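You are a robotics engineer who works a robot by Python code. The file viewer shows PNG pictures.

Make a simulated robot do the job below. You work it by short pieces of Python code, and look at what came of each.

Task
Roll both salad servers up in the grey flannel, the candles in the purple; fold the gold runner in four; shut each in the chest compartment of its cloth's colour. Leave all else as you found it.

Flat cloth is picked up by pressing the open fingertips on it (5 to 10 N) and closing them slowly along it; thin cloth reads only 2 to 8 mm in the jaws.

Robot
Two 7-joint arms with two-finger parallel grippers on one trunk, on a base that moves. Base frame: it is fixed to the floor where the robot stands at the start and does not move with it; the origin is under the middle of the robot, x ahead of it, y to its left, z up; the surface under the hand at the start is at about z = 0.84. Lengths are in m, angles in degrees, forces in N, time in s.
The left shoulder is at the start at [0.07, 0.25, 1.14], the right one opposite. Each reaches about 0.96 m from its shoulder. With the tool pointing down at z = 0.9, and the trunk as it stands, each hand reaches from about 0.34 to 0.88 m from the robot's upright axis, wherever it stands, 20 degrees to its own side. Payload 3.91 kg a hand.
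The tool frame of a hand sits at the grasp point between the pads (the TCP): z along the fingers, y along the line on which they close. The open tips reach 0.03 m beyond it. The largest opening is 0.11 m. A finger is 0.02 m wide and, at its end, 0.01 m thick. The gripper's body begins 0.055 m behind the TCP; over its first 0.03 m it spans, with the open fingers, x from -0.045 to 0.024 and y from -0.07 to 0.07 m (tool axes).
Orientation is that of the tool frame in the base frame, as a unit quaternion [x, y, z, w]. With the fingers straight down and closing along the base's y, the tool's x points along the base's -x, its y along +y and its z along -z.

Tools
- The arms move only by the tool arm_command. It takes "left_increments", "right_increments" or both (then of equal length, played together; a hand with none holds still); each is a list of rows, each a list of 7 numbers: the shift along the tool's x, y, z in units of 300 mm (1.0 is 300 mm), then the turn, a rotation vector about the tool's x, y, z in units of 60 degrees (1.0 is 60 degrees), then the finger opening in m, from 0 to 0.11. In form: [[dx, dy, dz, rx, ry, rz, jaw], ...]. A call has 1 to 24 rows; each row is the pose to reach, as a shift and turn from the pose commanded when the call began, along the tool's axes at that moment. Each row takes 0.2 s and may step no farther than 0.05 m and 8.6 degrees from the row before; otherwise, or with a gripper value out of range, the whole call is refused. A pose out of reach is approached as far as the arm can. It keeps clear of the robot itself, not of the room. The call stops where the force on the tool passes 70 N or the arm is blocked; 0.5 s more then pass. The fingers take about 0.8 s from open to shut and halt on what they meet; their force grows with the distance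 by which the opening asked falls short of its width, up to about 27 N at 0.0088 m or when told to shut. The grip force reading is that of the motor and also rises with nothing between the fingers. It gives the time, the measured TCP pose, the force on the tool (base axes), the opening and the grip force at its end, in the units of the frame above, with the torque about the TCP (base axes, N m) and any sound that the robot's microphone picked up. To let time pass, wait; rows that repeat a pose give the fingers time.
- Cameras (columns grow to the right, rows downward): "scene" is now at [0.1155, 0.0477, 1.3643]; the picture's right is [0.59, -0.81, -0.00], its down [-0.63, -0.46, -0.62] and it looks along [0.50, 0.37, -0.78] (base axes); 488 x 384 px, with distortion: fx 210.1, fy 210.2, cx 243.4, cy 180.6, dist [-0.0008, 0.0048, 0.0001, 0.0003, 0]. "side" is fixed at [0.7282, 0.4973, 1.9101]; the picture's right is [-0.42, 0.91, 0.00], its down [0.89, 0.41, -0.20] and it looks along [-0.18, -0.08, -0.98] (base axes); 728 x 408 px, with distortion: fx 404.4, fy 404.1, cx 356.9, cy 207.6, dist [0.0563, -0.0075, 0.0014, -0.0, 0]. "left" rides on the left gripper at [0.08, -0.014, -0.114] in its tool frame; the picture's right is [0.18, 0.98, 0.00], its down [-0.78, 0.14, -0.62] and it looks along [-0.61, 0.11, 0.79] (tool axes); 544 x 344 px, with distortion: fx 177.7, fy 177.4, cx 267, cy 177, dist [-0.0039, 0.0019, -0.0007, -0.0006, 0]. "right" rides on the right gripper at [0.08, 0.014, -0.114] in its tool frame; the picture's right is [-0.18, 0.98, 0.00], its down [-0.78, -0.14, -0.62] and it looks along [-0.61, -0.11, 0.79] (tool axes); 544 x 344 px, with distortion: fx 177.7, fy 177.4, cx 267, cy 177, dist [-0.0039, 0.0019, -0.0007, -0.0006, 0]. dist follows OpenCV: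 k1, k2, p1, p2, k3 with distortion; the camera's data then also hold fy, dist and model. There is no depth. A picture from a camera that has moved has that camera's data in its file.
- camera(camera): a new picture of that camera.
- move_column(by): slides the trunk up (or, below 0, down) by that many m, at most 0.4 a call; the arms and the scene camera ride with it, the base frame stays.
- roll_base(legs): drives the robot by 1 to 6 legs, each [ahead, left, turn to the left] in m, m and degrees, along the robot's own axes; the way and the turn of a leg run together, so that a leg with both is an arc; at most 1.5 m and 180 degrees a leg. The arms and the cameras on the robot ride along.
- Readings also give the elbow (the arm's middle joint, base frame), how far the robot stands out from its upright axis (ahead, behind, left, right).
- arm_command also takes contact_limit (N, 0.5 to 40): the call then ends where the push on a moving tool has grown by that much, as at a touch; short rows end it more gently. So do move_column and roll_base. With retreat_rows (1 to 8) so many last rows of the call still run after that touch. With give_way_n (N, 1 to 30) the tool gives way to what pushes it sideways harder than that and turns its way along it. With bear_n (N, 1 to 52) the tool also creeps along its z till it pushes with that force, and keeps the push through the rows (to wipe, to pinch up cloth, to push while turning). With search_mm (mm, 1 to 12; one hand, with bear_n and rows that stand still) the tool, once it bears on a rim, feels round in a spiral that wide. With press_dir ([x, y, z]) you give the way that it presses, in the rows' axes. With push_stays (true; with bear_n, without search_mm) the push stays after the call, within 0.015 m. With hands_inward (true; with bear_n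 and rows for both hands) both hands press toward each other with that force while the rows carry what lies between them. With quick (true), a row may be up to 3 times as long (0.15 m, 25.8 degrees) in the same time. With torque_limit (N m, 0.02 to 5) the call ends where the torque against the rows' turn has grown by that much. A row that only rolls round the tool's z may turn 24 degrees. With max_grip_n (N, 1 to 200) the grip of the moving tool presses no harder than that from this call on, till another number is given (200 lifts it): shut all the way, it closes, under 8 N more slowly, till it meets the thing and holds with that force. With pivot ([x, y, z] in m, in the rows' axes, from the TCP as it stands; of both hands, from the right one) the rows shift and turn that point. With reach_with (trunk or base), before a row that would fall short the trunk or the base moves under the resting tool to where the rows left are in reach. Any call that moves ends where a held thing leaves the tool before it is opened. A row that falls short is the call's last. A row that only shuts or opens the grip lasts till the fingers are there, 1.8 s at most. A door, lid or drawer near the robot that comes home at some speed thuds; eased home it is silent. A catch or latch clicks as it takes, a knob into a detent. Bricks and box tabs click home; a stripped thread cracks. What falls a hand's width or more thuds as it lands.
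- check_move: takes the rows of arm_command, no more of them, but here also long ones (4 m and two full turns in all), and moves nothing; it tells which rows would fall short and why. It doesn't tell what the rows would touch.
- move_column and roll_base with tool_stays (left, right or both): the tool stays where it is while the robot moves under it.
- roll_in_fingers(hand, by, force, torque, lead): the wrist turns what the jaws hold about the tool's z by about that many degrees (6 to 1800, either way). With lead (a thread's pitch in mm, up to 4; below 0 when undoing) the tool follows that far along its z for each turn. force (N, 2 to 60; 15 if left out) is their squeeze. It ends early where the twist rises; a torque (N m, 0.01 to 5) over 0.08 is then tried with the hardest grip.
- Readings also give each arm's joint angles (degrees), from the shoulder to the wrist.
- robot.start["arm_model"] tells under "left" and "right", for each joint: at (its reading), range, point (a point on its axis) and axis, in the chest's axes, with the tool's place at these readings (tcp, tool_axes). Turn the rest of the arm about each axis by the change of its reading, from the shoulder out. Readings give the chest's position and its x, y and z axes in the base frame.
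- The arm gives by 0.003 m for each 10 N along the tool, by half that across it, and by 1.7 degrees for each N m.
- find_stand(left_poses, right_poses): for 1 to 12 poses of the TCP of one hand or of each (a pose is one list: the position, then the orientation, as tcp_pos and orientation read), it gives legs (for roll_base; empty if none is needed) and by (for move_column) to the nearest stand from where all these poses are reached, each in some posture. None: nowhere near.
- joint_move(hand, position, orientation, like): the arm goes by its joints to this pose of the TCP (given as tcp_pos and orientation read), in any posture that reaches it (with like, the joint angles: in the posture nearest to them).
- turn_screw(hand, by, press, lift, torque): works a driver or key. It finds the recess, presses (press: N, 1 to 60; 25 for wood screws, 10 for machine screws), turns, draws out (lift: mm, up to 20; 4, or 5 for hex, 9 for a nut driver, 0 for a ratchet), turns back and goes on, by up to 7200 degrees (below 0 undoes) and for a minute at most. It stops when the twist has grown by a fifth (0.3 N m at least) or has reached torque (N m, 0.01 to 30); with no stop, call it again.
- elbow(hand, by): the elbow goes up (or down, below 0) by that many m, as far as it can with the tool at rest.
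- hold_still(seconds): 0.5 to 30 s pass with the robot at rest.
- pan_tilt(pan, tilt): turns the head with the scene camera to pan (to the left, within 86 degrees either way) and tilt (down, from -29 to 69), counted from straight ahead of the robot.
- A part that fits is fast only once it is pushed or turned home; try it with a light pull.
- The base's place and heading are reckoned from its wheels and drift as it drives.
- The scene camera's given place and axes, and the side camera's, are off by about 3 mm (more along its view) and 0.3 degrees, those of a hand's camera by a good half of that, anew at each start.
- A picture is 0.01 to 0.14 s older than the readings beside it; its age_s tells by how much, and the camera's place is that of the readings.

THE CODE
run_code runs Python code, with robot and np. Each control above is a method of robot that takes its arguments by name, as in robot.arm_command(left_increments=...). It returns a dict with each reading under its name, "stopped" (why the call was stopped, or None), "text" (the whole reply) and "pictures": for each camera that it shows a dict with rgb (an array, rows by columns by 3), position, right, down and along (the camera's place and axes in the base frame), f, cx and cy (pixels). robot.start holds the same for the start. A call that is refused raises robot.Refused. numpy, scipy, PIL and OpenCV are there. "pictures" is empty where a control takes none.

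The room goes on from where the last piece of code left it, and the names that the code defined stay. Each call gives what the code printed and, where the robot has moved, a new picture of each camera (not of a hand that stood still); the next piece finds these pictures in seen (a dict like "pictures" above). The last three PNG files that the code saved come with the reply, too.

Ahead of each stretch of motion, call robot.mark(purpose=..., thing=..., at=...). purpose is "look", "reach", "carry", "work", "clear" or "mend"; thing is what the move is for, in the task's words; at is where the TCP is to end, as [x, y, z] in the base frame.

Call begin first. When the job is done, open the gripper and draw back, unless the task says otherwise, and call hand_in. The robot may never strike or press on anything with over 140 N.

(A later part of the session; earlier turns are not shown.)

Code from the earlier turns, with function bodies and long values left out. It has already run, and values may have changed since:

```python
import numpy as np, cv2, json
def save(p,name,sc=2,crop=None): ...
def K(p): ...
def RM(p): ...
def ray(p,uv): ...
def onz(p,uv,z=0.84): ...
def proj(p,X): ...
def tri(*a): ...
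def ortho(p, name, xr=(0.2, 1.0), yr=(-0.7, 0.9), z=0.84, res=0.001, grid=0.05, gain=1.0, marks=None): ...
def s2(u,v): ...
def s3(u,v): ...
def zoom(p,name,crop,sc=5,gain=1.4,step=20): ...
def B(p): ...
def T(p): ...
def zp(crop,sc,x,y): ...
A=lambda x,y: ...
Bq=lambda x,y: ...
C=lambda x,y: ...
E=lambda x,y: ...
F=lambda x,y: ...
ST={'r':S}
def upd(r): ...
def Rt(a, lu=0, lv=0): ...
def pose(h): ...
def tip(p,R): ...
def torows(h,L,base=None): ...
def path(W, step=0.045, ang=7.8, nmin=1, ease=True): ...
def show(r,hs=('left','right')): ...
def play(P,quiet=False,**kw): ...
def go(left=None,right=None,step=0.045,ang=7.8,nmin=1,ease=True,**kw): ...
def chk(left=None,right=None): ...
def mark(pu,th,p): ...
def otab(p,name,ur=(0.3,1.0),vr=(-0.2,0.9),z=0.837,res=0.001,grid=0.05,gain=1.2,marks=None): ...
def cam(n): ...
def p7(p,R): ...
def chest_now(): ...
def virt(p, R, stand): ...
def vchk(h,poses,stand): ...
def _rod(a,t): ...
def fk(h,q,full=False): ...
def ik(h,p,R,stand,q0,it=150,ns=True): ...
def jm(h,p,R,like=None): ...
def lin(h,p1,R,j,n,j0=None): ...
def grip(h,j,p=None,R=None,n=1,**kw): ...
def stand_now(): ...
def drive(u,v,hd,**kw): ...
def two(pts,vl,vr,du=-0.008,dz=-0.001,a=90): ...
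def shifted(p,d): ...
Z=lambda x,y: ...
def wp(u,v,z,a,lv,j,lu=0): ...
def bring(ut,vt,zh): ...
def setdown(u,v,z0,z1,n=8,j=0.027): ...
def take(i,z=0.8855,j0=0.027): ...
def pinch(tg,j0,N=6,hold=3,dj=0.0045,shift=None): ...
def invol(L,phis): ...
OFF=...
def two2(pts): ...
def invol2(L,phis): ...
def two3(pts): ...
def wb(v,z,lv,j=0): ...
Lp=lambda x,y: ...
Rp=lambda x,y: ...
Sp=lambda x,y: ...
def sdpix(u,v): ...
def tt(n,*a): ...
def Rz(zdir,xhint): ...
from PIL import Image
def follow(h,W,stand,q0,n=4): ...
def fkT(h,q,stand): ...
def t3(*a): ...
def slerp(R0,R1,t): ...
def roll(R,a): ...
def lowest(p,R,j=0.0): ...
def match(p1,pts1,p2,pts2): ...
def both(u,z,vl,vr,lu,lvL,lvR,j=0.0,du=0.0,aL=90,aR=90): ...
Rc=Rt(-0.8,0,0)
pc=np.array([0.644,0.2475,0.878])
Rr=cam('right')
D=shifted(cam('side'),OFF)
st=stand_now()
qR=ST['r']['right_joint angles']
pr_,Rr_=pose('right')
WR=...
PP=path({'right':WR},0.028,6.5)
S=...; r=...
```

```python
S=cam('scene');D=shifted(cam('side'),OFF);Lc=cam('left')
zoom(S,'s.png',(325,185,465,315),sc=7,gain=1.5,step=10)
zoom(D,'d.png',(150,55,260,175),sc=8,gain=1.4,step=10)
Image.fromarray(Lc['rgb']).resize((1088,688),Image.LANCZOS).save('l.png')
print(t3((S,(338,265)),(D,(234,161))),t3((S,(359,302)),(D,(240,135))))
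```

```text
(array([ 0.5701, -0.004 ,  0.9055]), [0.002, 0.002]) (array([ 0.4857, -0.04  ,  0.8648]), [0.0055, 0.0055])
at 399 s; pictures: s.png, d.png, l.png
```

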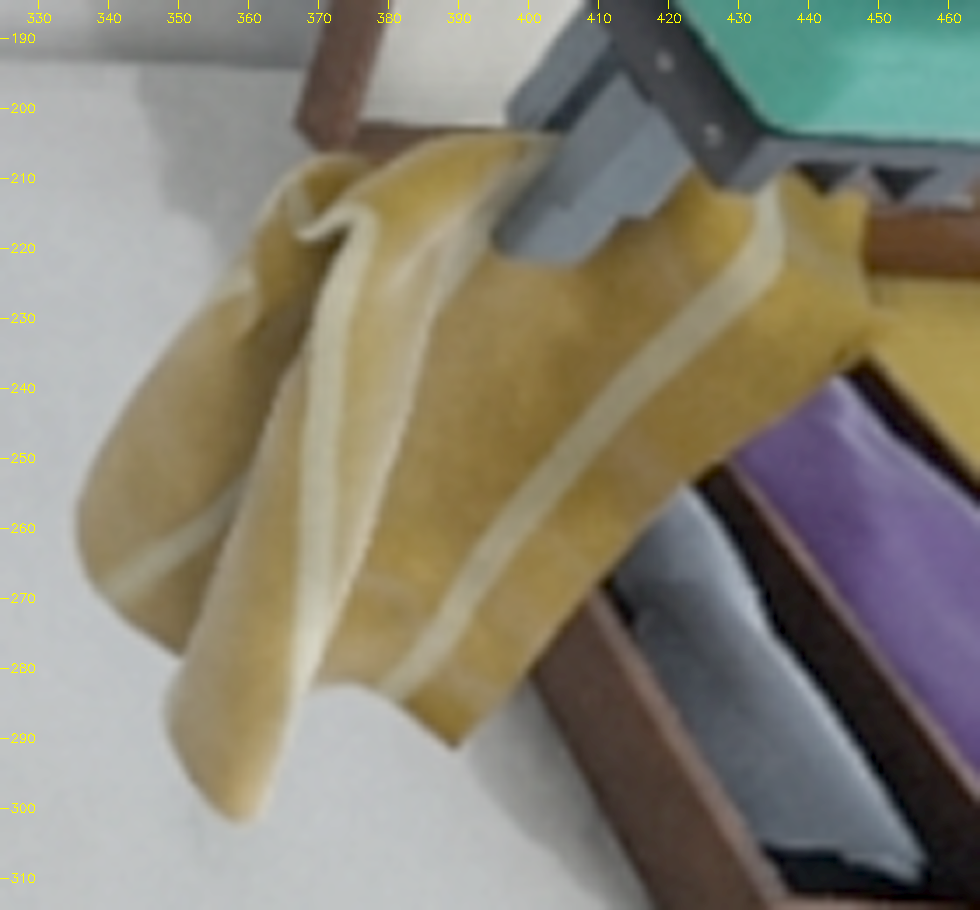

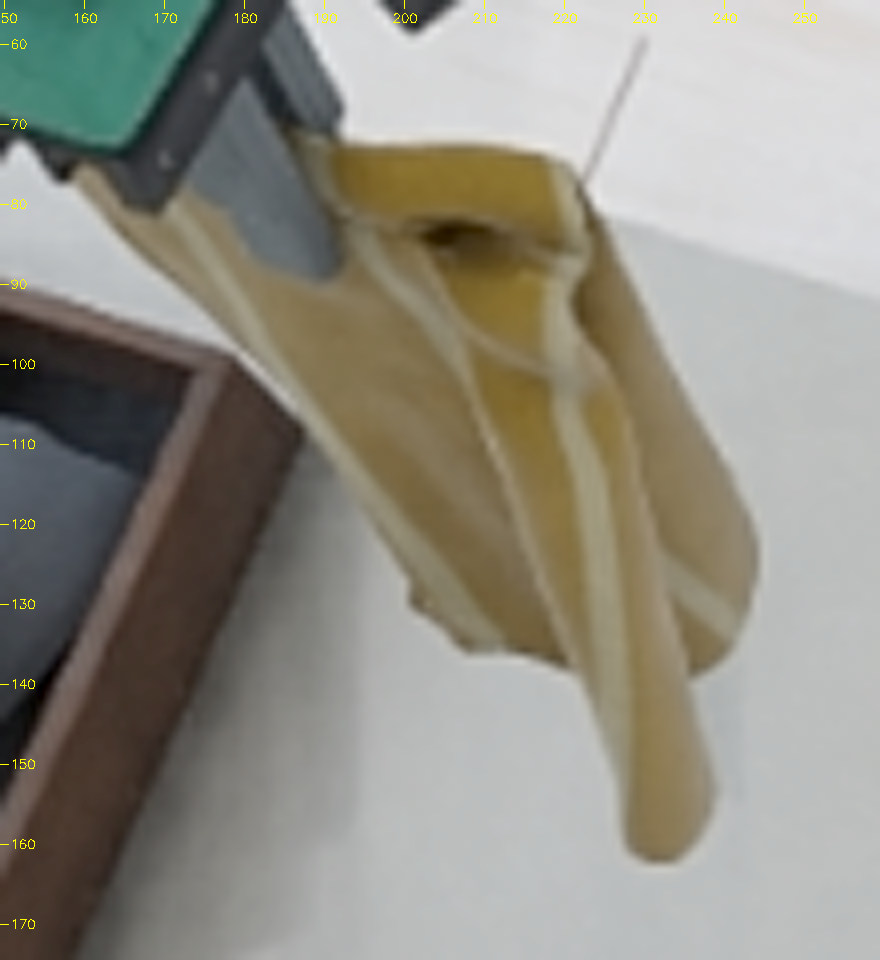

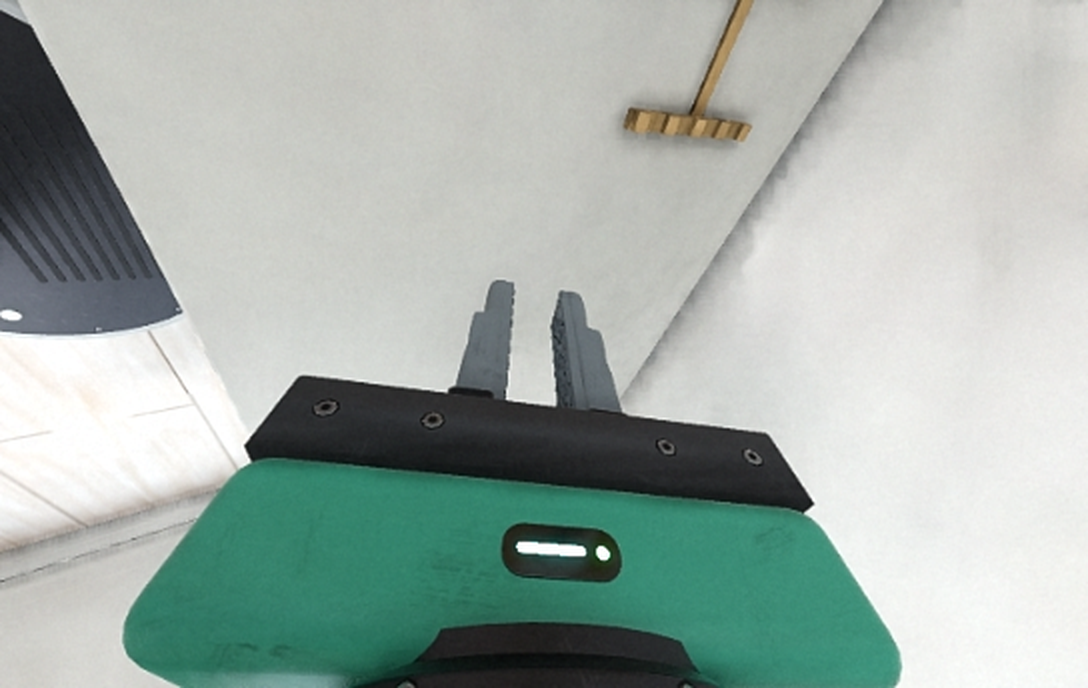

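```python
Rr=cam('right');zoom(Rr,'r.png',(195,45,305,205),sc=6,gain=1.4,step=10)
print('p1 near',t3((S,(375,214)),(D,(221,77))))
print('p1 far',t3((S,(368,218)),(D,(221,86))))
print('p2',t3((S,(365,211)),(D,(220,101))))
print('p1 near',t3((Rr,(209,88)),(D,(219,75))),t3((Rr,(209,88)),(S,(375,214))))
print('p2',t3((Rr,(280,62)),(D,(221,102))),t3((Rr,(280,62)),(S,(365,211))))
print('p1 far',t3((Rr,(229,73)),(D,(220,86))))
print(pose('right')[0],ST['r']['left_joint angles'])
```

```text
p1 near (array([0.4852, 0.0305, 1.2024]), [0.0009, 0.0009])
p1 far (array([0.4952, 0.0297, 1.1821]), [0.0034, 0.0034])
p2 (array([0.5206, 0.0295, 1.1747]), [0.0022, 0.0022])
p1 near (array([0.4817, 0.0311, 1.2107]), [0.0047, 0.0047]) (array([0.4781, 0.0347, 1.2084]), [0.0016, 0.0016])
p2 (array([0.5245, 0.0358, 1.1789]), [0.0008, 0.0008]) (array([0.523 , 0.0312, 1.1758]), [0.0045, 0.0045])
p1 far (array([0.4941, 0.033 , 1.1923]), [0.0059, 0.0059])
[ 0.50030004 -0.03059932  1.209     ] [90.7, 85.8, -96.1, 144.2, 59.6, -67.0, -21.5]
at 399 s; pictures: r.png
```

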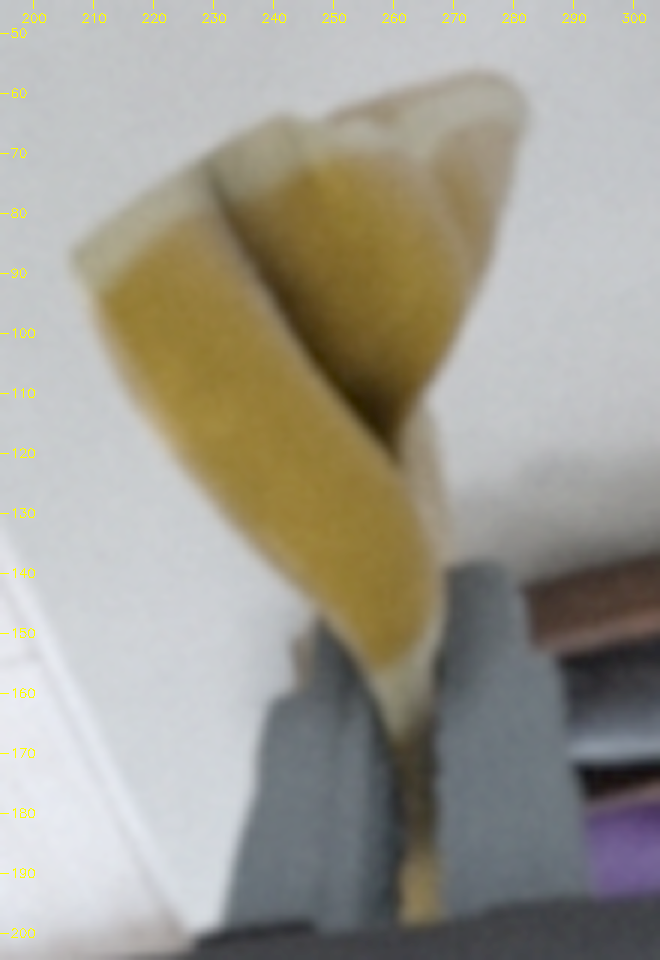

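```python
st=stand_now();qL=ST['r']['left_joint angles'];qR=ST['r']['right_joint angles'];pl_,Rl_=pose('left')
RL=Rt(90,-8,60);tL=np.array([0.503,0.012,1.171]);gp=tip(tL,RL);pre=gp-0.06*RL[:,2]
WL=[((0.49,0.30,1.20),Rt(90,-20,42),0.06),(pre,RL,0.075)]
q=follow('left',[(pl_,Rl_)]+[w[:2] for w in WL]+[(gp,RL)],st,qL)
r=robot.check_move(left_increments=torows('left',WL+[(gp,RL,0.07),(gp,RL,0.0)]));print(r['text'])
for sb in [(0.01,-0.26,0,st[3]),(0.01,-0.33,0,st[3]),(0.01,-0.33,0,0.0)]:
    print(sb)
    PR=[(0.50,1.179,-8),(0.43,1.125,-8),(0.55,1.06,-6),(0.68,0.945,-3),(0.755,0.865,0)]
    follow('right',[(tip((u,-0.54,z),Rt(90,l,0)),Rt(90,l,0)) for u,z,l in PR],sb,qR,n=2)
    follow('left',[(tip((u,-0.54+0.045,z),Rt(90,l,60)),Rt(90,l,60)) for u,z,l in PR[:4]],sb,q,n=2)
```

```text
[0.49 0.3  1.2 ] [ 92.  49. -74. 133.  90. -58. -10.] 0.0 11 [0.39 0.79 1.25]
   [0.5  0.09 1.22] [ 84.  19. -72. 115.  80. -47.   4.] 0.0 29 [0.5  0.61 1.2 ]
   [0.5  0.04 1.19] [ 81.  12. -75. 110.  73. -46.   6.] 0.0 34 [0.51 0.56 1.18]
every row is in reach
(0.01, -0.26, 0, 0.09570000000000012)
   [ 0.43 -0.54  1.15] [115.  67. -97. 134. -80.  91. -23.] 0.0 10 [ 0.24 -0.87  1.31]
   [ 0.55 -0.54  1.09] [ 103.   57. -100.  114.  -88.   85.  -33.] 0.0 30 [ 0.31 -0.84  1.29]
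   [ 0.68 -0.54  0.97] [ 88.  43. -97.  85. -93.  79. -48.] 0.0 36 [ 0.38 -0.77  1.22]
   [ 0.76 -0.54  0.9 ] [ 79.  30. -94.  57. -93.  77. -62.] 0.0 38 [ 0.43 -0.69  1.17]
   [ 0.43 -0.47  1.14] [ 76.  12. -78. 115.  63. -46.  12.] 0.0 29 [0.46 0.05 1.15]
   [ 0.55 -0.47  1.07] [ 72.  12. -78.  95.  82. -40. -18.] 0.0 35 [0.45 0.05 1.12]
   [ 0.68 -0.47  0.96] [ 61.   1. -67.  59.  99. -47. -57.] 0.0 24 [ 0.43 -0.02  1.05]
(0.01, -0.33, 0, 0.09570000000000012)
   [ 0.43 -0.54  1.15] [116.  55. -99. 133. -78.  87. -12.] 0.0 11 [ 0.3  -0.9   1.34]
   [ 0.55 -0.54  1.09] [ 104.   48. -101.  114.  -87.   84.  -25.] 0.0 30 [ 0.35 -0.87  1.3 ]
   [ 0.68 -0.54  0.97] [ 88.  36. -98.  84. -93.  79. -41.] 0.0 36 [ 0.41 -0.8   1.22]
   [ 0.76 -0.54  0.9 ] [ 80.  24. -95.  57. -93.  77. -56.] 0.0 38 [ 0.44 -0.72  1.17]
   [ 0.43 -0.47  1.14] [ 74.  23. -75. 123.  68. -46.   7.] 0.0 21 [0.44 0.05 1.14]
   [ 0.55 -0.47  1.07] [ 69.  21. -75. 102.  86. -42. -22.] 0.0 42 [0.43 0.05 1.11]
   [ 0.68 -0.47  0.96] [ 59.  10. -65.  67.  99. -50. -58.] 0.0 33 [ 0.42 -0.03  1.04]
(0.01, -0.33, 0, 0.0)
   [ 0.43 -0.54  1.15] [130.  52. -99. 126. -65.  92. -17.] 0.0 18 [ 0.28 -0.89  1.3 ]
   [ 0.55 -0.54  1.09] [ 117.   46. -103.  110.  -75.   88.  -28.] 0.0 27 [ 0.34 -0.86  1.27]
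   [ 0.68 -0.54  0.97] [  99.   36. -101.   85.  -84.   83.  -42.] 0.0 32 [ 0.41 -0.8   1.19]
   [ 0.76 -0.54  0.9 ] [ 89.  26. -98.  62. -86.  82. -54.] 0.0 33 [ 0.45 -0.74  1.13]
   [ 0.43 -0.47  1.14] [ 85.  21. -69. 121.  79. -50.   9.] 0.0 23 [0.46 0.04 1.12]
   [ 0.55 -0.47  1.07] [ 76.  20. -69. 103.  90. -48. -17.] 0.0 41 [0.45 0.04 1.06]
   [ 0.68 -0.47  0.96] [ 66.  11. -63.  73.  98. -54. -48.] 0.0 34 [ 0.44 -0.02  0.99]
at 399 s; pictures: scene, side
```

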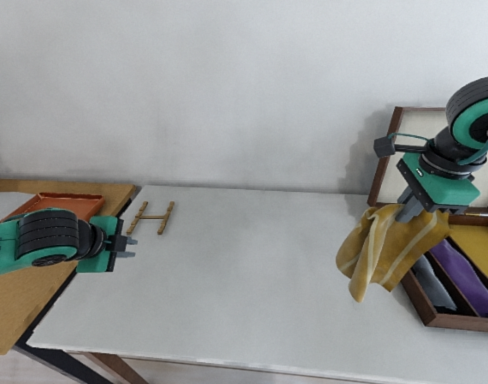

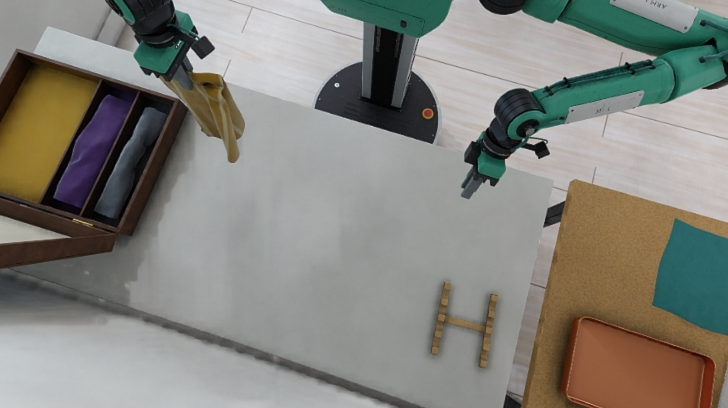

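```python
mark('reach','gold runner: closed end of the fold',gp)
r=go(left=WL,step=0.042)
Lc=cam('left');Image.fromarray(Lc['rgb']).resize((1088,688),Image.LANCZOS).save('l.png')
print(proj(Lc,B([0.478,0.033,1.208])),proj(Lc,B([0.524,0.033,1.178])),proj(Lc,B(tL)))
```

```text
left p [0.496  0.0916 1.2182] z [ 0.07 -0.87 -0.49] az 76.2 w 0.0737 g 0.1 F [-0.1  0.4  0.5] J [94.8, 22.2, -81.9, 117.0, 83.4, -37.5, 7.8]
t 402.6 stopped None
  | left joints allow a turn about the tool's z of: [180.0, -170.0]
[[246.48008048 154.17461044]] [[289.04924193 127.03851757]] [[268.12362876 122.75690027]]
at 403 s; pictures: scene, left, side, l.png
```

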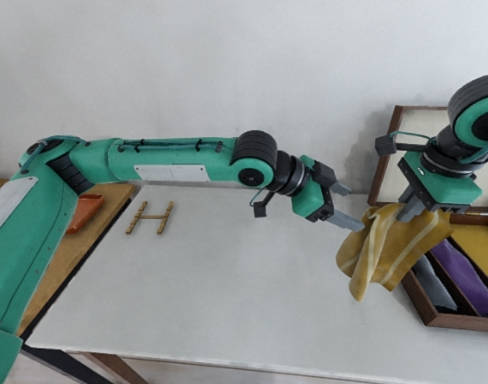

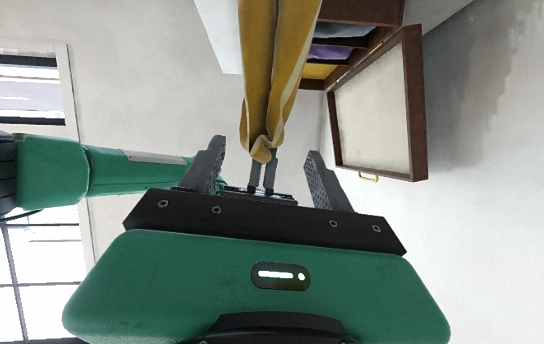

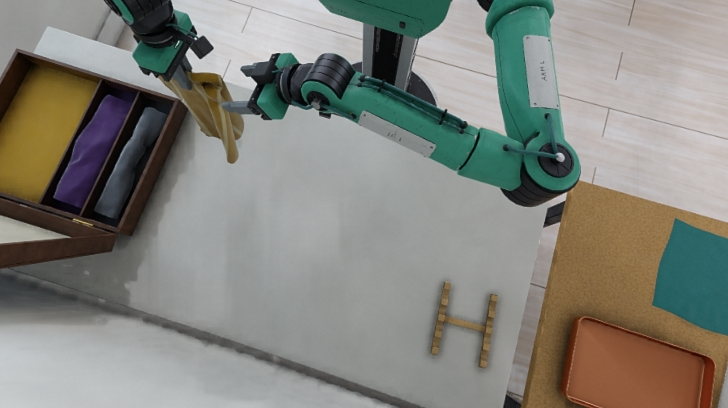

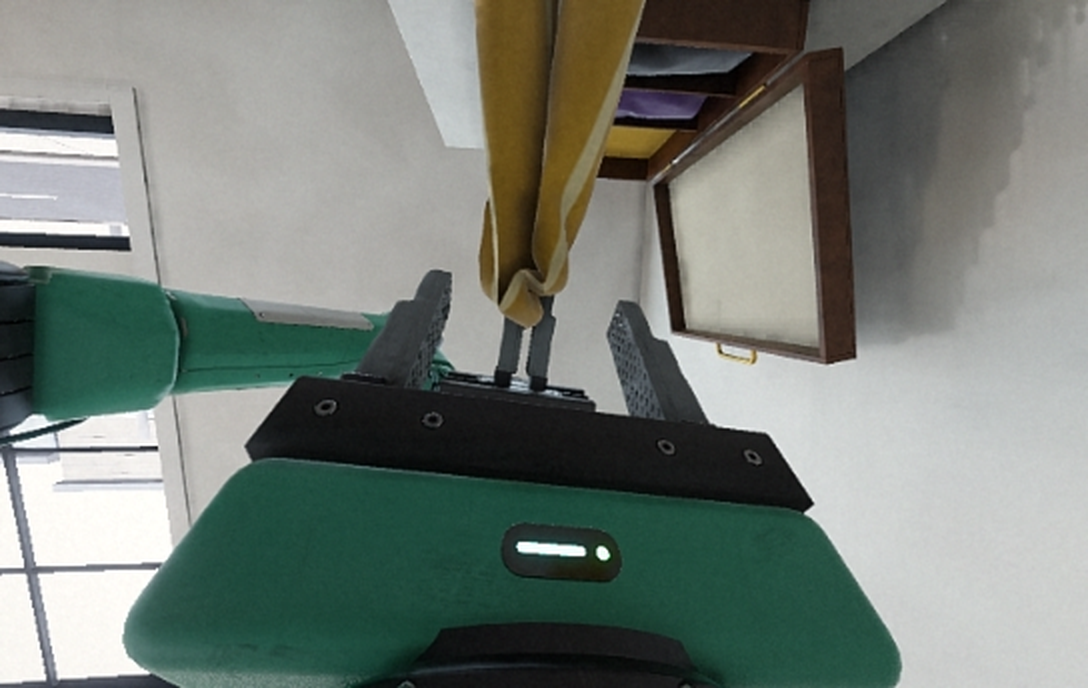

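```python
zoom(Lc,'l.png',(225,90,305,180),sc=11,gain=1.5,step=5)
Rr=cam('right');zoom(Rr,'r.png',(195,45,305,205),sc=6,gain=1.4,step=10)
for n,a,b in [('p1 near',(251,155),(209,88)),('p1 far',(260,138),(229,73)),('p2',(283,130),(280,62)),('valley',(270,145),(243,65))]:
    print(n,t3((Lc,a),(Rr,b)))
```

```text
p1 near (array([0.4804, 0.0315, 1.2093]), [0.0025, 0.0025])
p1 far (array([0.4911, 0.0347, 1.1906]), [0.0014, 0.0014])
p2 (array([0.521 , 0.0331, 1.1819]), [0.0036, 0.0036])
valley (array([0.5013, 0.0379, 1.1978]), [0.0018, 0.0018])
at 403 s; pictures: l.png, r.png
```

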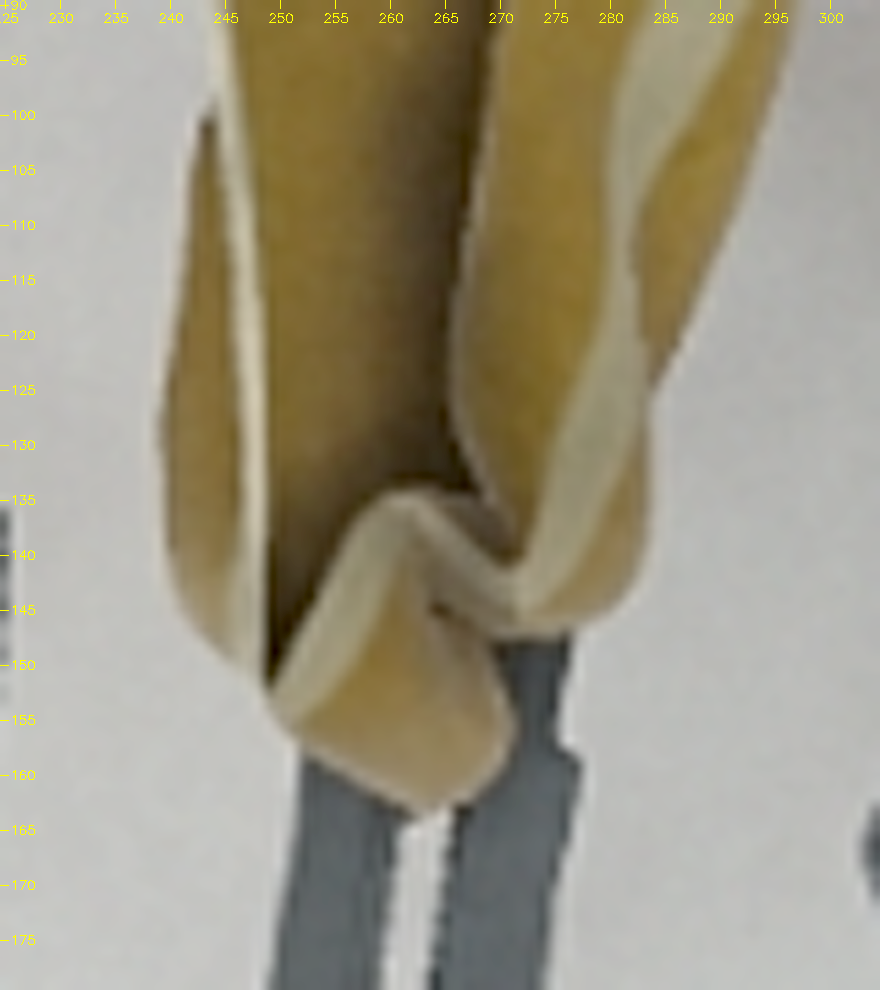

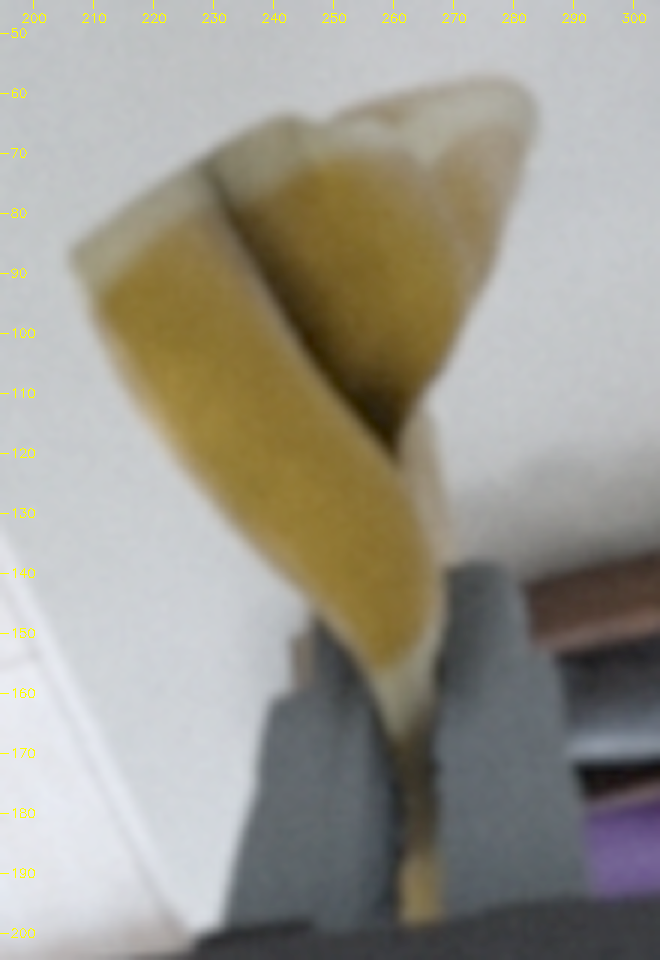

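```python
tL=np.array([0.497,0.018,1.187]);gp=tip(tL,RL)
r=go(left=[(gp,RL,0.066)],nmin=4)
r=grip('left',0.0,n=2,max_grip_n=14)
mark('work','gold runner: draw the fold straight',gp+[0.005,0.008,0.012])
r=go(left=[(gp+[0.005,0.008,0.012],RL,0.0)],nmin=4)
r=upd(robot.hold_still(seconds=0.5))
S=cam('scene');D=shifted(cam('side'),OFF);Lc=cam('left')
zoom(S,'s.png',(315,175,465,315),sc=7,gain=1.5,step=10)
zoom(D,'d.png',(150,55,270,175),sc=8,gain=1.4,step=10)
Image.fromarray(Lc['rgb']).resize((1088,688),Image.LANCZOS).save('l.png')
```

```text
left p [0.4957 0.0429 1.2006] z [ 0.07 -0.87 -0.49] az 76.6 w 0.0669 g 0.1 F [-0.  -0.1  0.2] J [93.4, 15.1, -83.5, 112.5, 77.1, -37.2, 12.3]
t 404.3 stopped None
  | left joints allow a turn about the tool's z of: [360.0, -180.0]
left p [0.4958 0.043  1.2014] z [ 0.08 -0.86 -0.5 ] az 76.9 w 0.0046 g 15.2 F [0.3 0.1 0.5] J [93.6, 15.0, -83.4, 112.5, 76.6, -37.7, 13.0]
t 407.3 stopped None
  | left joints allow a turn about the tool's z of: [360.0, -180.0]
left p [0.5003 0.0511 1.2129] z [ 0.07 -0.87 -0.49] az 76.3 w 0.0046 g 15.9 F [ 0.7 -4.7 -2.1] J [94.1, 16.2, -82.3, 112.4, 80.1, -37.8, 9.9]
t 408.7 stopped None
  | left joints allow a turn about the tool's z of: [180.0, -170.0]
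at 409 s; pictures: scene, left, side, s.png, d.png, l.png
```

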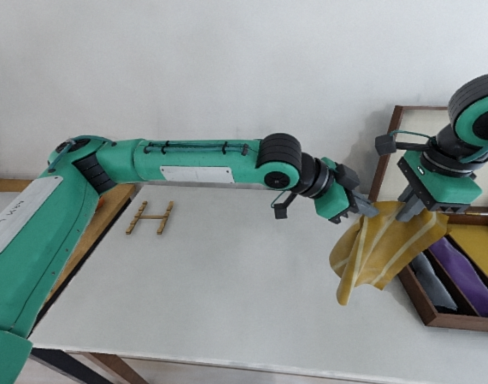

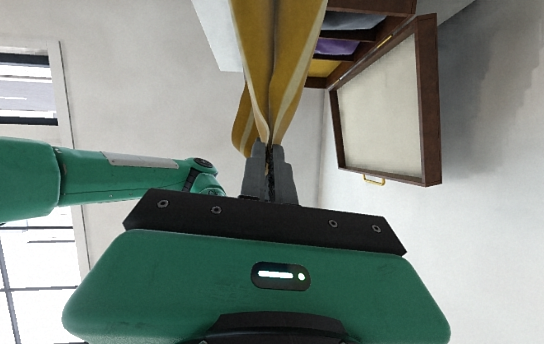

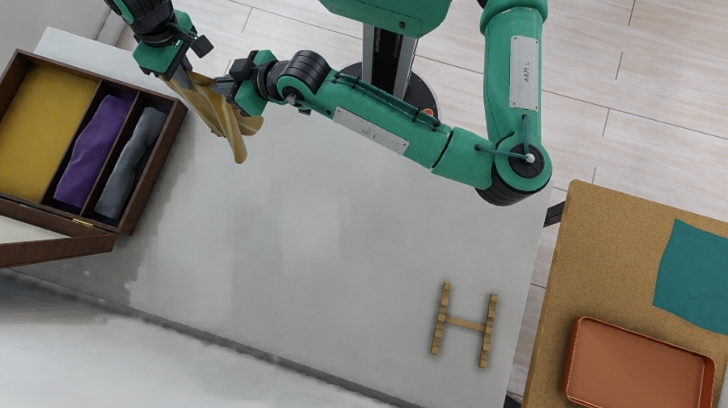

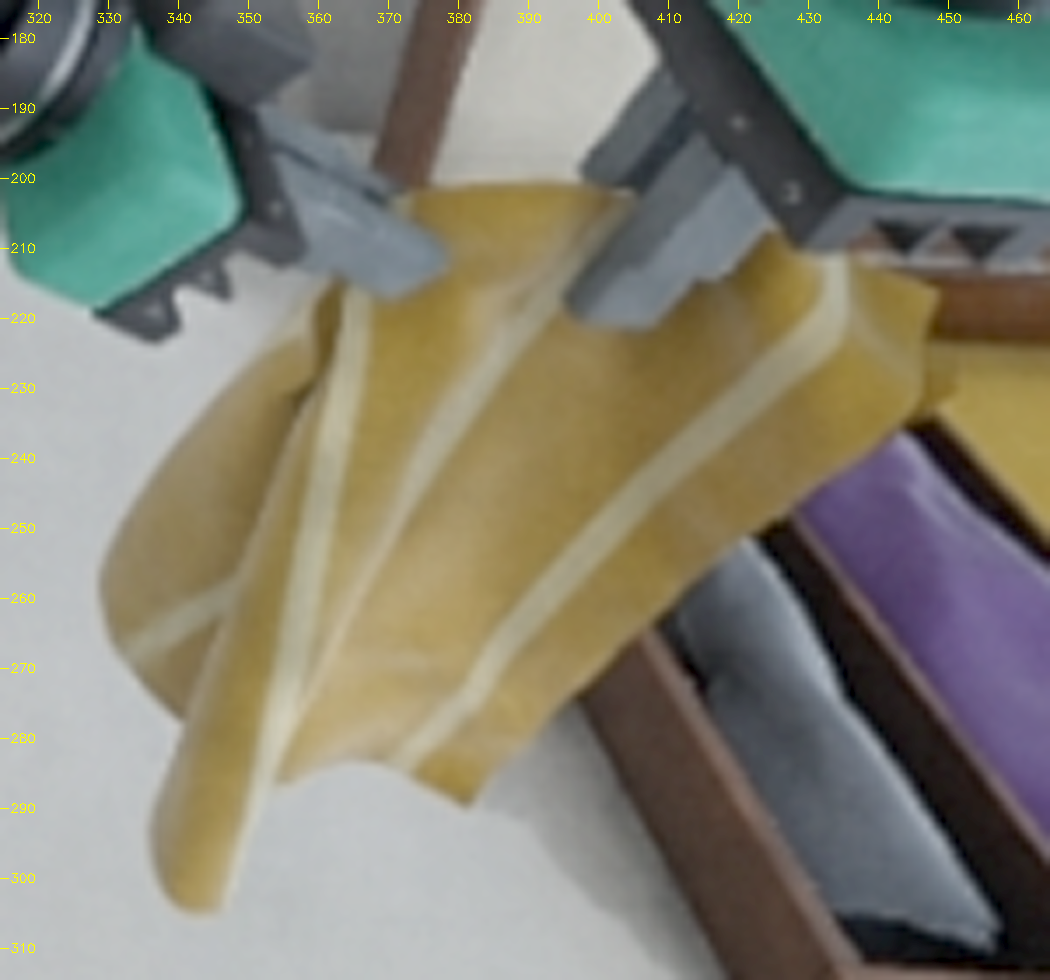

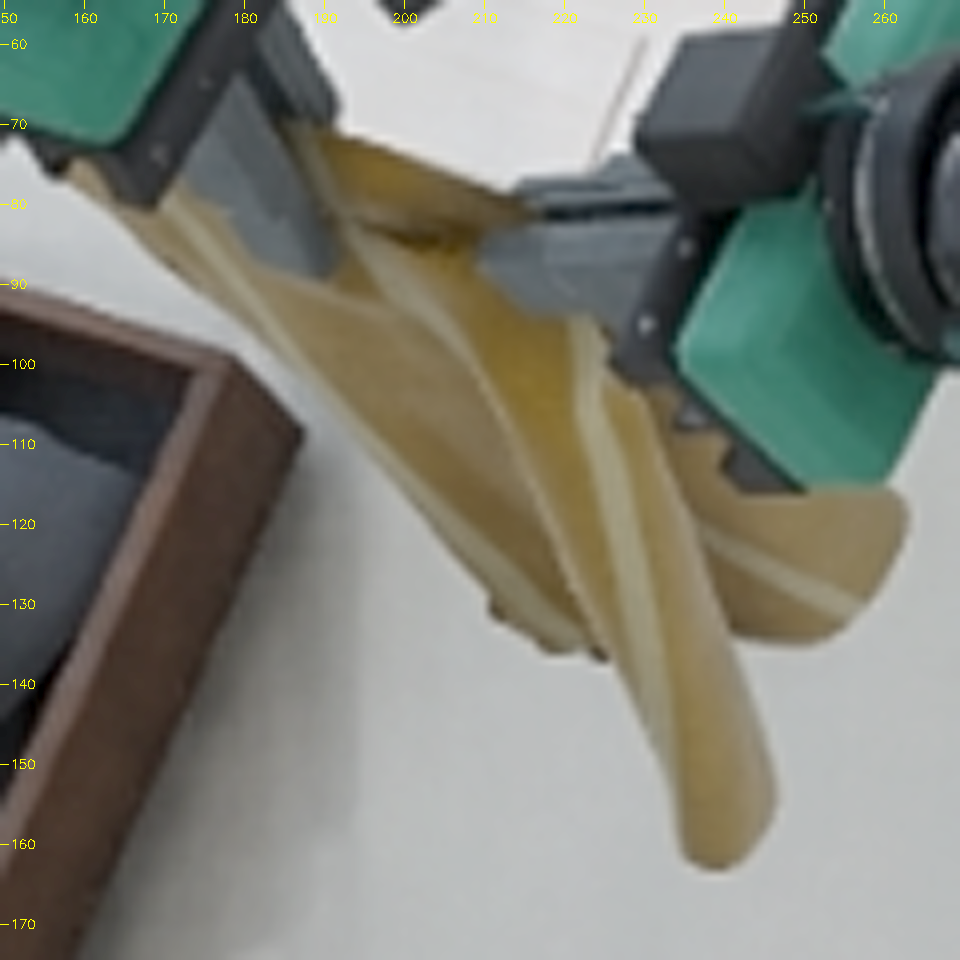

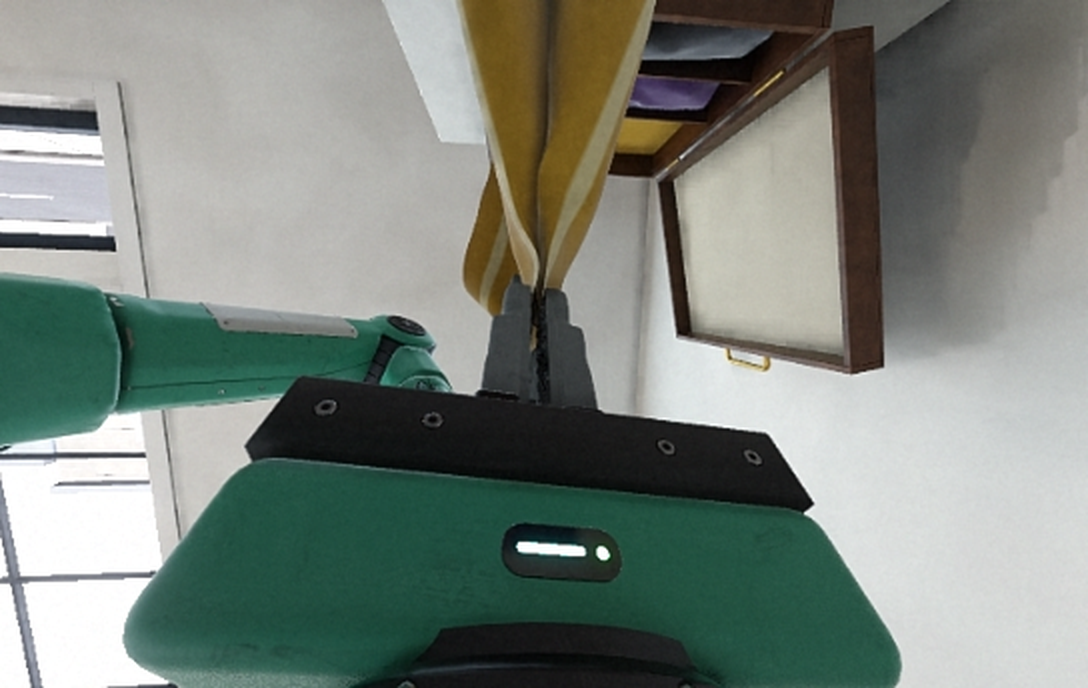

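```python
for z in (0.91,0.93):
    print(z)
    print(' near half (scene):',[(n,T(onz(S,p,z))[:2].round(3).tolist()) for n,p in [('corner',(382,289)),('s1',(371,284)),('mid',(364,283)),('s2',(354,286)),('s3',(346,303)),('loop',(341,305)),('left',(336,295))]])
    print(' near half (side):',[(n,T(onz(D,p,z))[:2].round(3).tolist()) for n,p in [('s4',(256,131)),('loop',(263,119)),('in',(243,134))]])
    print(' far half (side):',[(n,T(onz(D,p,z))[:2].round(3).tolist()) for n,p in [('corner',(211,131)),('s1',(220,135)),('s2',(226,138)),('s3',(233,153)),('loop',(239,163)),('left',(246,153))]])
    print(' far half (scene):',[(n,T(onz(S,p,z))[:2].round(3).tolist()) for n,p in [('s4',(332,268)),('loop',(329,257)),('in',(340,277))]])
```

```text
0.91
 near half (scene): [('corner', [0.503, -0.097]), ('s1', [0.515, -0.074]), ('mid', [0.516, -0.056]), ('s2', [0.505, -0.025]), ('s3', [0.459, 0.01]), ('loop', [0.453, 0.024]), ('left', [0.477, 0.03])]
 near half (side): [('s4', [0.476, 0.02]), ('loop', [0.439, 0.026]), ('in', [0.495, -0.009])]
 far half (side): [('corner', [0.513, -0.091]), ('s1', [0.516, -0.064]), ('s2', [0.519, -0.047]), ('s3', [0.551, -0.015]), ('loop', [0.572, 0.01]), ('left', [0.541, 0.017])]
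 far half (scene): [('s4', [0.554, 0.02]), ('loop', [0.591, 0.02]), ('in', [0.528, 0.005])]
0.93
 near half (scene): [('corner', [0.492, -0.085]), ('s1', [0.503, -0.062]), ('mid', [0.504, -0.045]), ('s2', [0.494, -0.016]), ('s3', [0.449, 0.018]), ('loop', [0.444, 0.032]), ('left', [0.467, 0.037])]
 near half (side): [('s4', [0.482, 0.028]), ('loop', [0.446, 0.033]), ('in', [0.5, -0.001])]
 far half (side): [('corner', [0.518, -0.081]), ('s1', [0.521, -0.055]), ('s2', [0.524, -0.038]), ('s3', [0.556, -0.006]), ('loop', [0.576, 0.018]), ('left', [0.546, 0.025])]
 far half (scene): [('s4', [0.541, 0.028]), ('loop', [0.576, 0.028]), ('in', [0.516, 0.014])]
at 409 s; pictures: none, as the robot has not moved
```

```python
pl_,Rl_=pose('left');pr_,Rr_=pose('right')
mark('carry','gold runner to the gold compartment',(0.755,-0.544,0.895))
r=go(left=[(pl_+[-0.001,-0.003,0.024],RL,0.0)],right=[(pr_+[0,0,0.025],Rr_,0.0)],nmin=3)
r=drive(-0.03,-0.263,0)
r=upd(robot.pan_tilt(pan=-18,tilt=36))
S=cam('scene');Image.fromarray(S['rgb']).resize((976,768),Image.LANCZOS).save('s.png')
print(pose('left')[0],pose('right')[0])
```

```text
left p [0.4989 0.0482 1.2371] z [ 0.07 -0.87 -0.5 ] az 76.4 w 0.0046 g 15.4 F [ 0.9 -1.8 -1. ] J [96.3, 15.7, -81.2, 111.5, 82.8, -38.8, 9.7]
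right p [ 0.5011 -0.032   1.2338] z [ 0.14  0.   -0.99] az 90.3 w 0.0068 g 5.1 F [-1.   2.4  0.9] J [102.5, 60.0, -71.6, 123.5, -75.5, 106.8, -24.5]
t 410.4 stopped None
  | left joints allow a turn about the tool's z of: [180.0, -170.0]
  | right joints allow a turn about the tool's z of: [200.0, -150.0]
left p [ 0.4197 -0.4647  1.2371] z [ 0.07 -0.87 -0.5 ] az 76.5 w 0.0046 g 16.1 F [ 0.5 -2.2 -0.8] J [96.3, 15.7, -81.2, 111.6, 82.8, -38.8, 9.7]
right p [ 0.421  -0.5452  1.2342] z [ 0.14  0.   -0.99] az 90.2 w 0.0068 g 5.7 F [-0.8  3.1  1. ] J [102.6, 60.0, -71.6, 123.6, -75.4, 106.8, -24.4]
t 414.1 stopped None
stand [-0.031 -0.271 -0.4    0.096]
[ 0.4198318 -0.4652324  1.2367   ] [ 0.42141989 -0.54502067  1.2343    ]
at 416 s; pictures: scene, right, left, side, s.png
```

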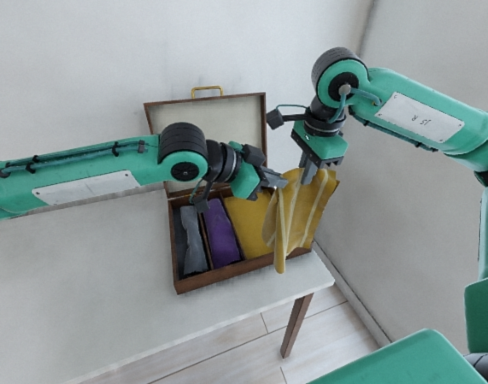

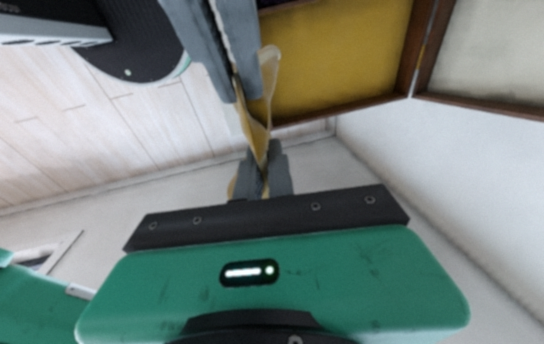

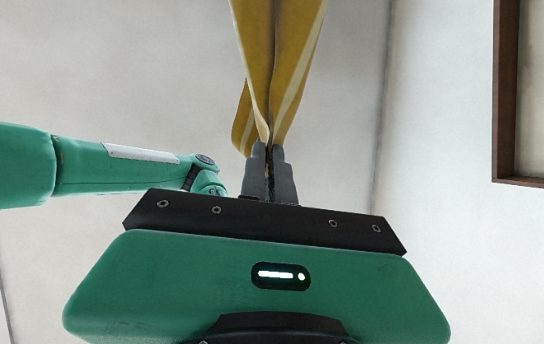

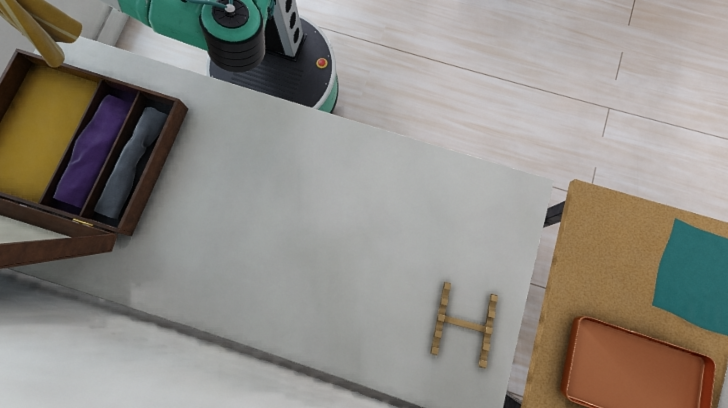

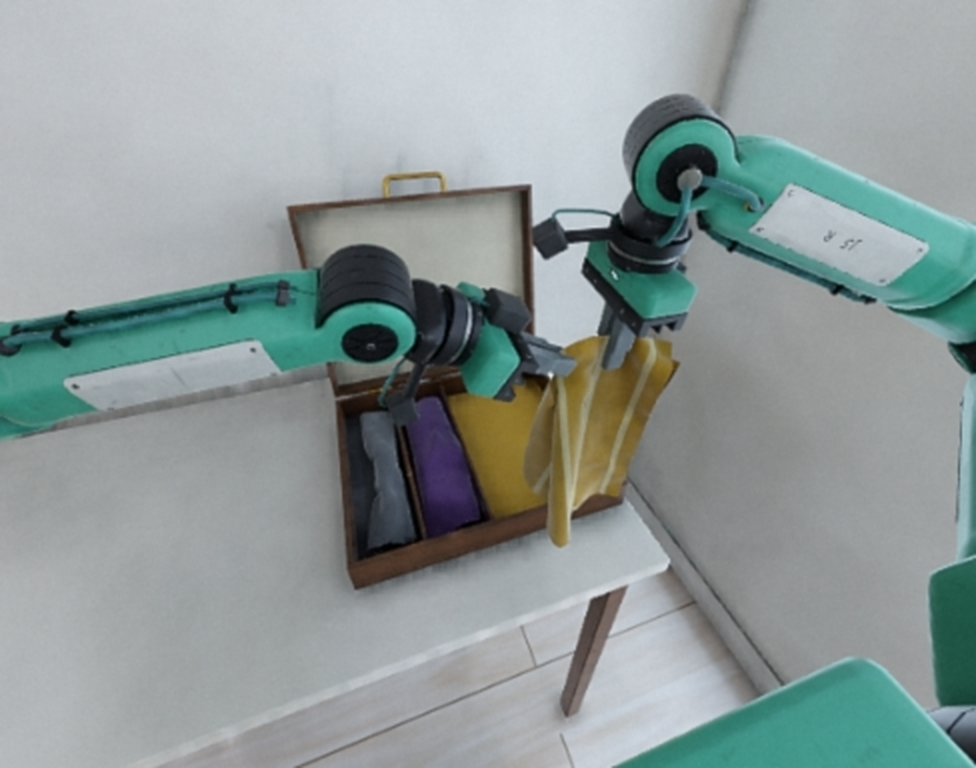

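```python
S=cam('scene');Rr=cam('right')
otab(S,'s.png',(0.38,0.92),(-0.72,-0.15),z=0.901,res=0.0006,grid=0.05,gain=1.6)
otab(Rr,'r.png',(0.38,0.92),(-0.72,-0.15),z=0.901,res=0.0006,grid=0.05,gain=1.6)
```

```text
at 416 s; pictures: s.png, r.png
```

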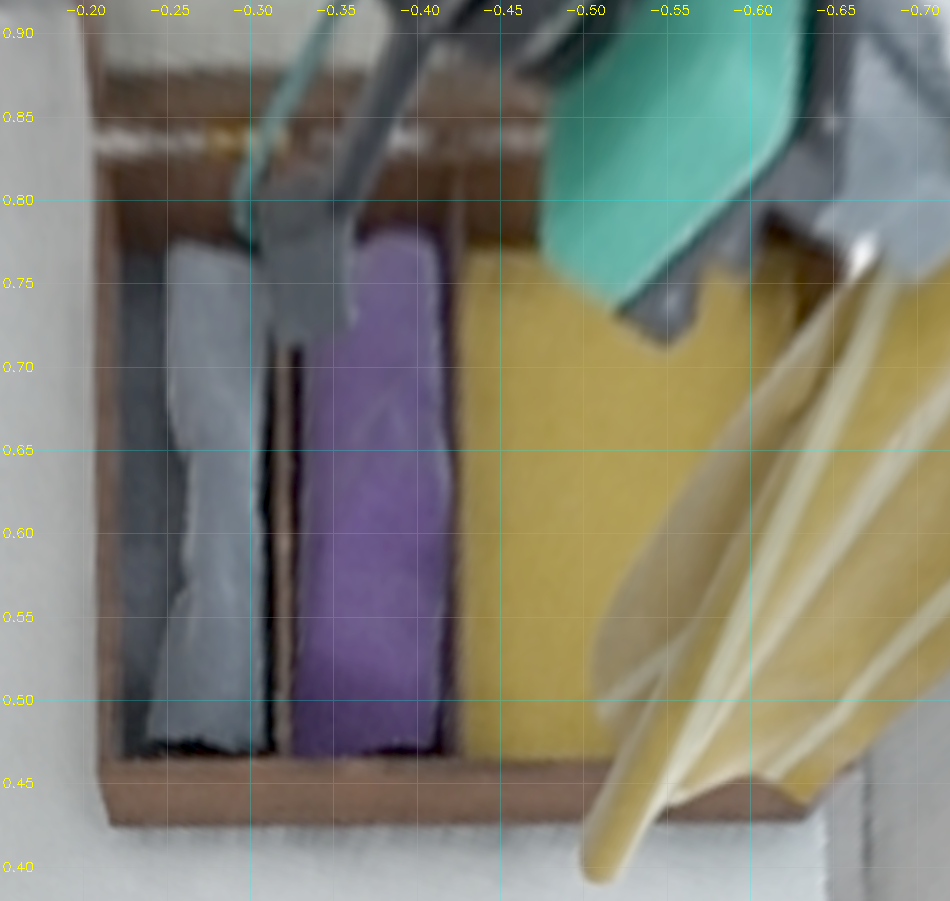

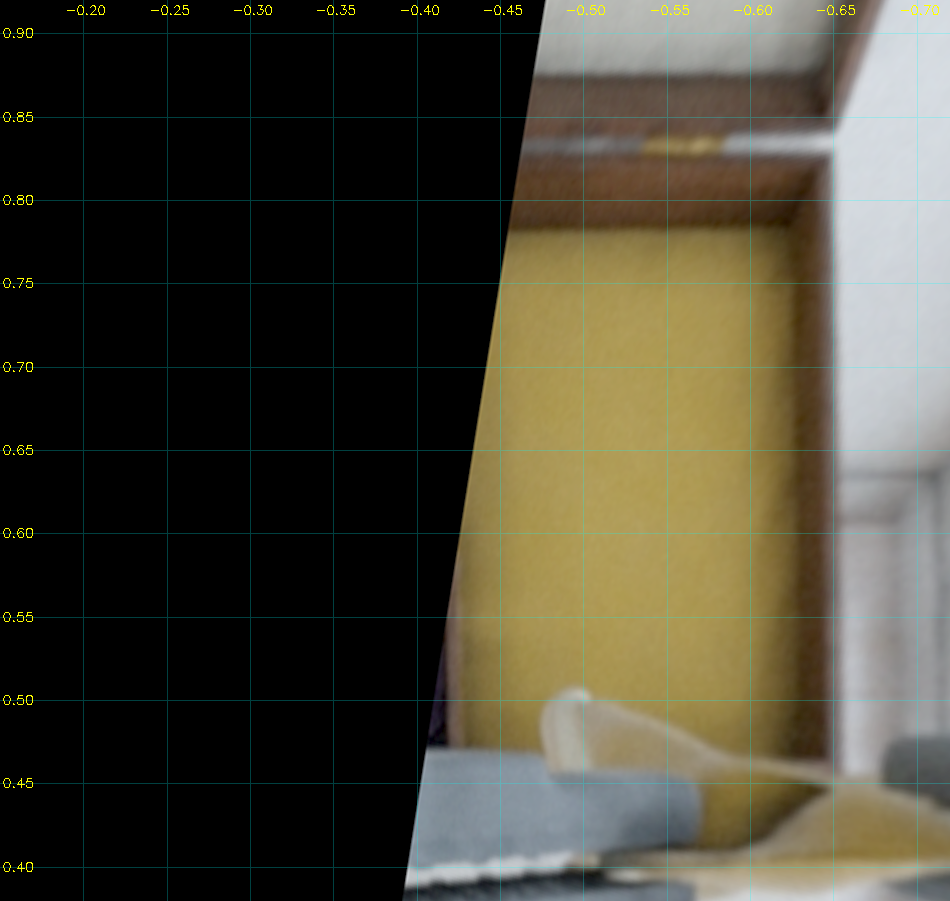

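```python
pl_,Rl_=pose('left');pr_,Rr_=pose('right');off=pl_-pr_+np.array([0,-0.0008,0]);RR=Rt(90,-8,0);print(off)
WR=[(tip((u,-0.541,z),RR),RR,0.0) for u,z in [(0.395,1.165),(0.40,1.125),(0.47,1.10),(0.56,1.045),(0.65,0.975),(0.715,0.928)]]
WL=[(w[0]+off,RL,0.0) for w in WR]
print(lowest(*WL[-1]))
PP=path({'left':WL,'right':WR},0.022,6);print(len(PP['left']))
r=robot.check_move(left_increments=torows('left',WL),right_increments=torows('right',WR));print(r['text'])
if 'every row' in r['text']:
    r=play(PP)
    S=cam('scene');Image.fromarray(S['rgb']).resize((976,768),Image.LANCZOS).save('s.png')
    D=shifted(cam('side'),OFF);zoom(D,'d.png',(0,30,200,250),sc=5,gain=1.5)
```

```text
[-0.00158809  0.07898827  0.0024    ]
(np.float64(0.957), np.float64(0.926), np.float64(0.935))
23
every row is in reach
left p [ 0.7096 -0.4608  0.9613] z [ 0.07 -0.86 -0.5 ] az 76.7 w 0.0046 g 15.6 F [ 0.2 -0.9 -0.4] J [68.4, -1.7, -72.9, 44.2, 114.3, -47.0, -74.0]
right p [ 0.71   -0.5407  0.9575] z [ 0.14  0.01 -0.99] az 90.0 w 0.0068 g 5.3 F [-0.6  1.8  0.8] J [79.6, 35.9, -85.0, 72.1, -102.5, 79.4, -53.7]
t 421.7 stopped None
  | left joints allow a turn about the tool's z of: [100.0, -260.0]
  | right joints allow a turn about the tool's z of: [230.0, -110.0]
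at 422 s; pictures: scene, right, left, side, s.png, d.png
```

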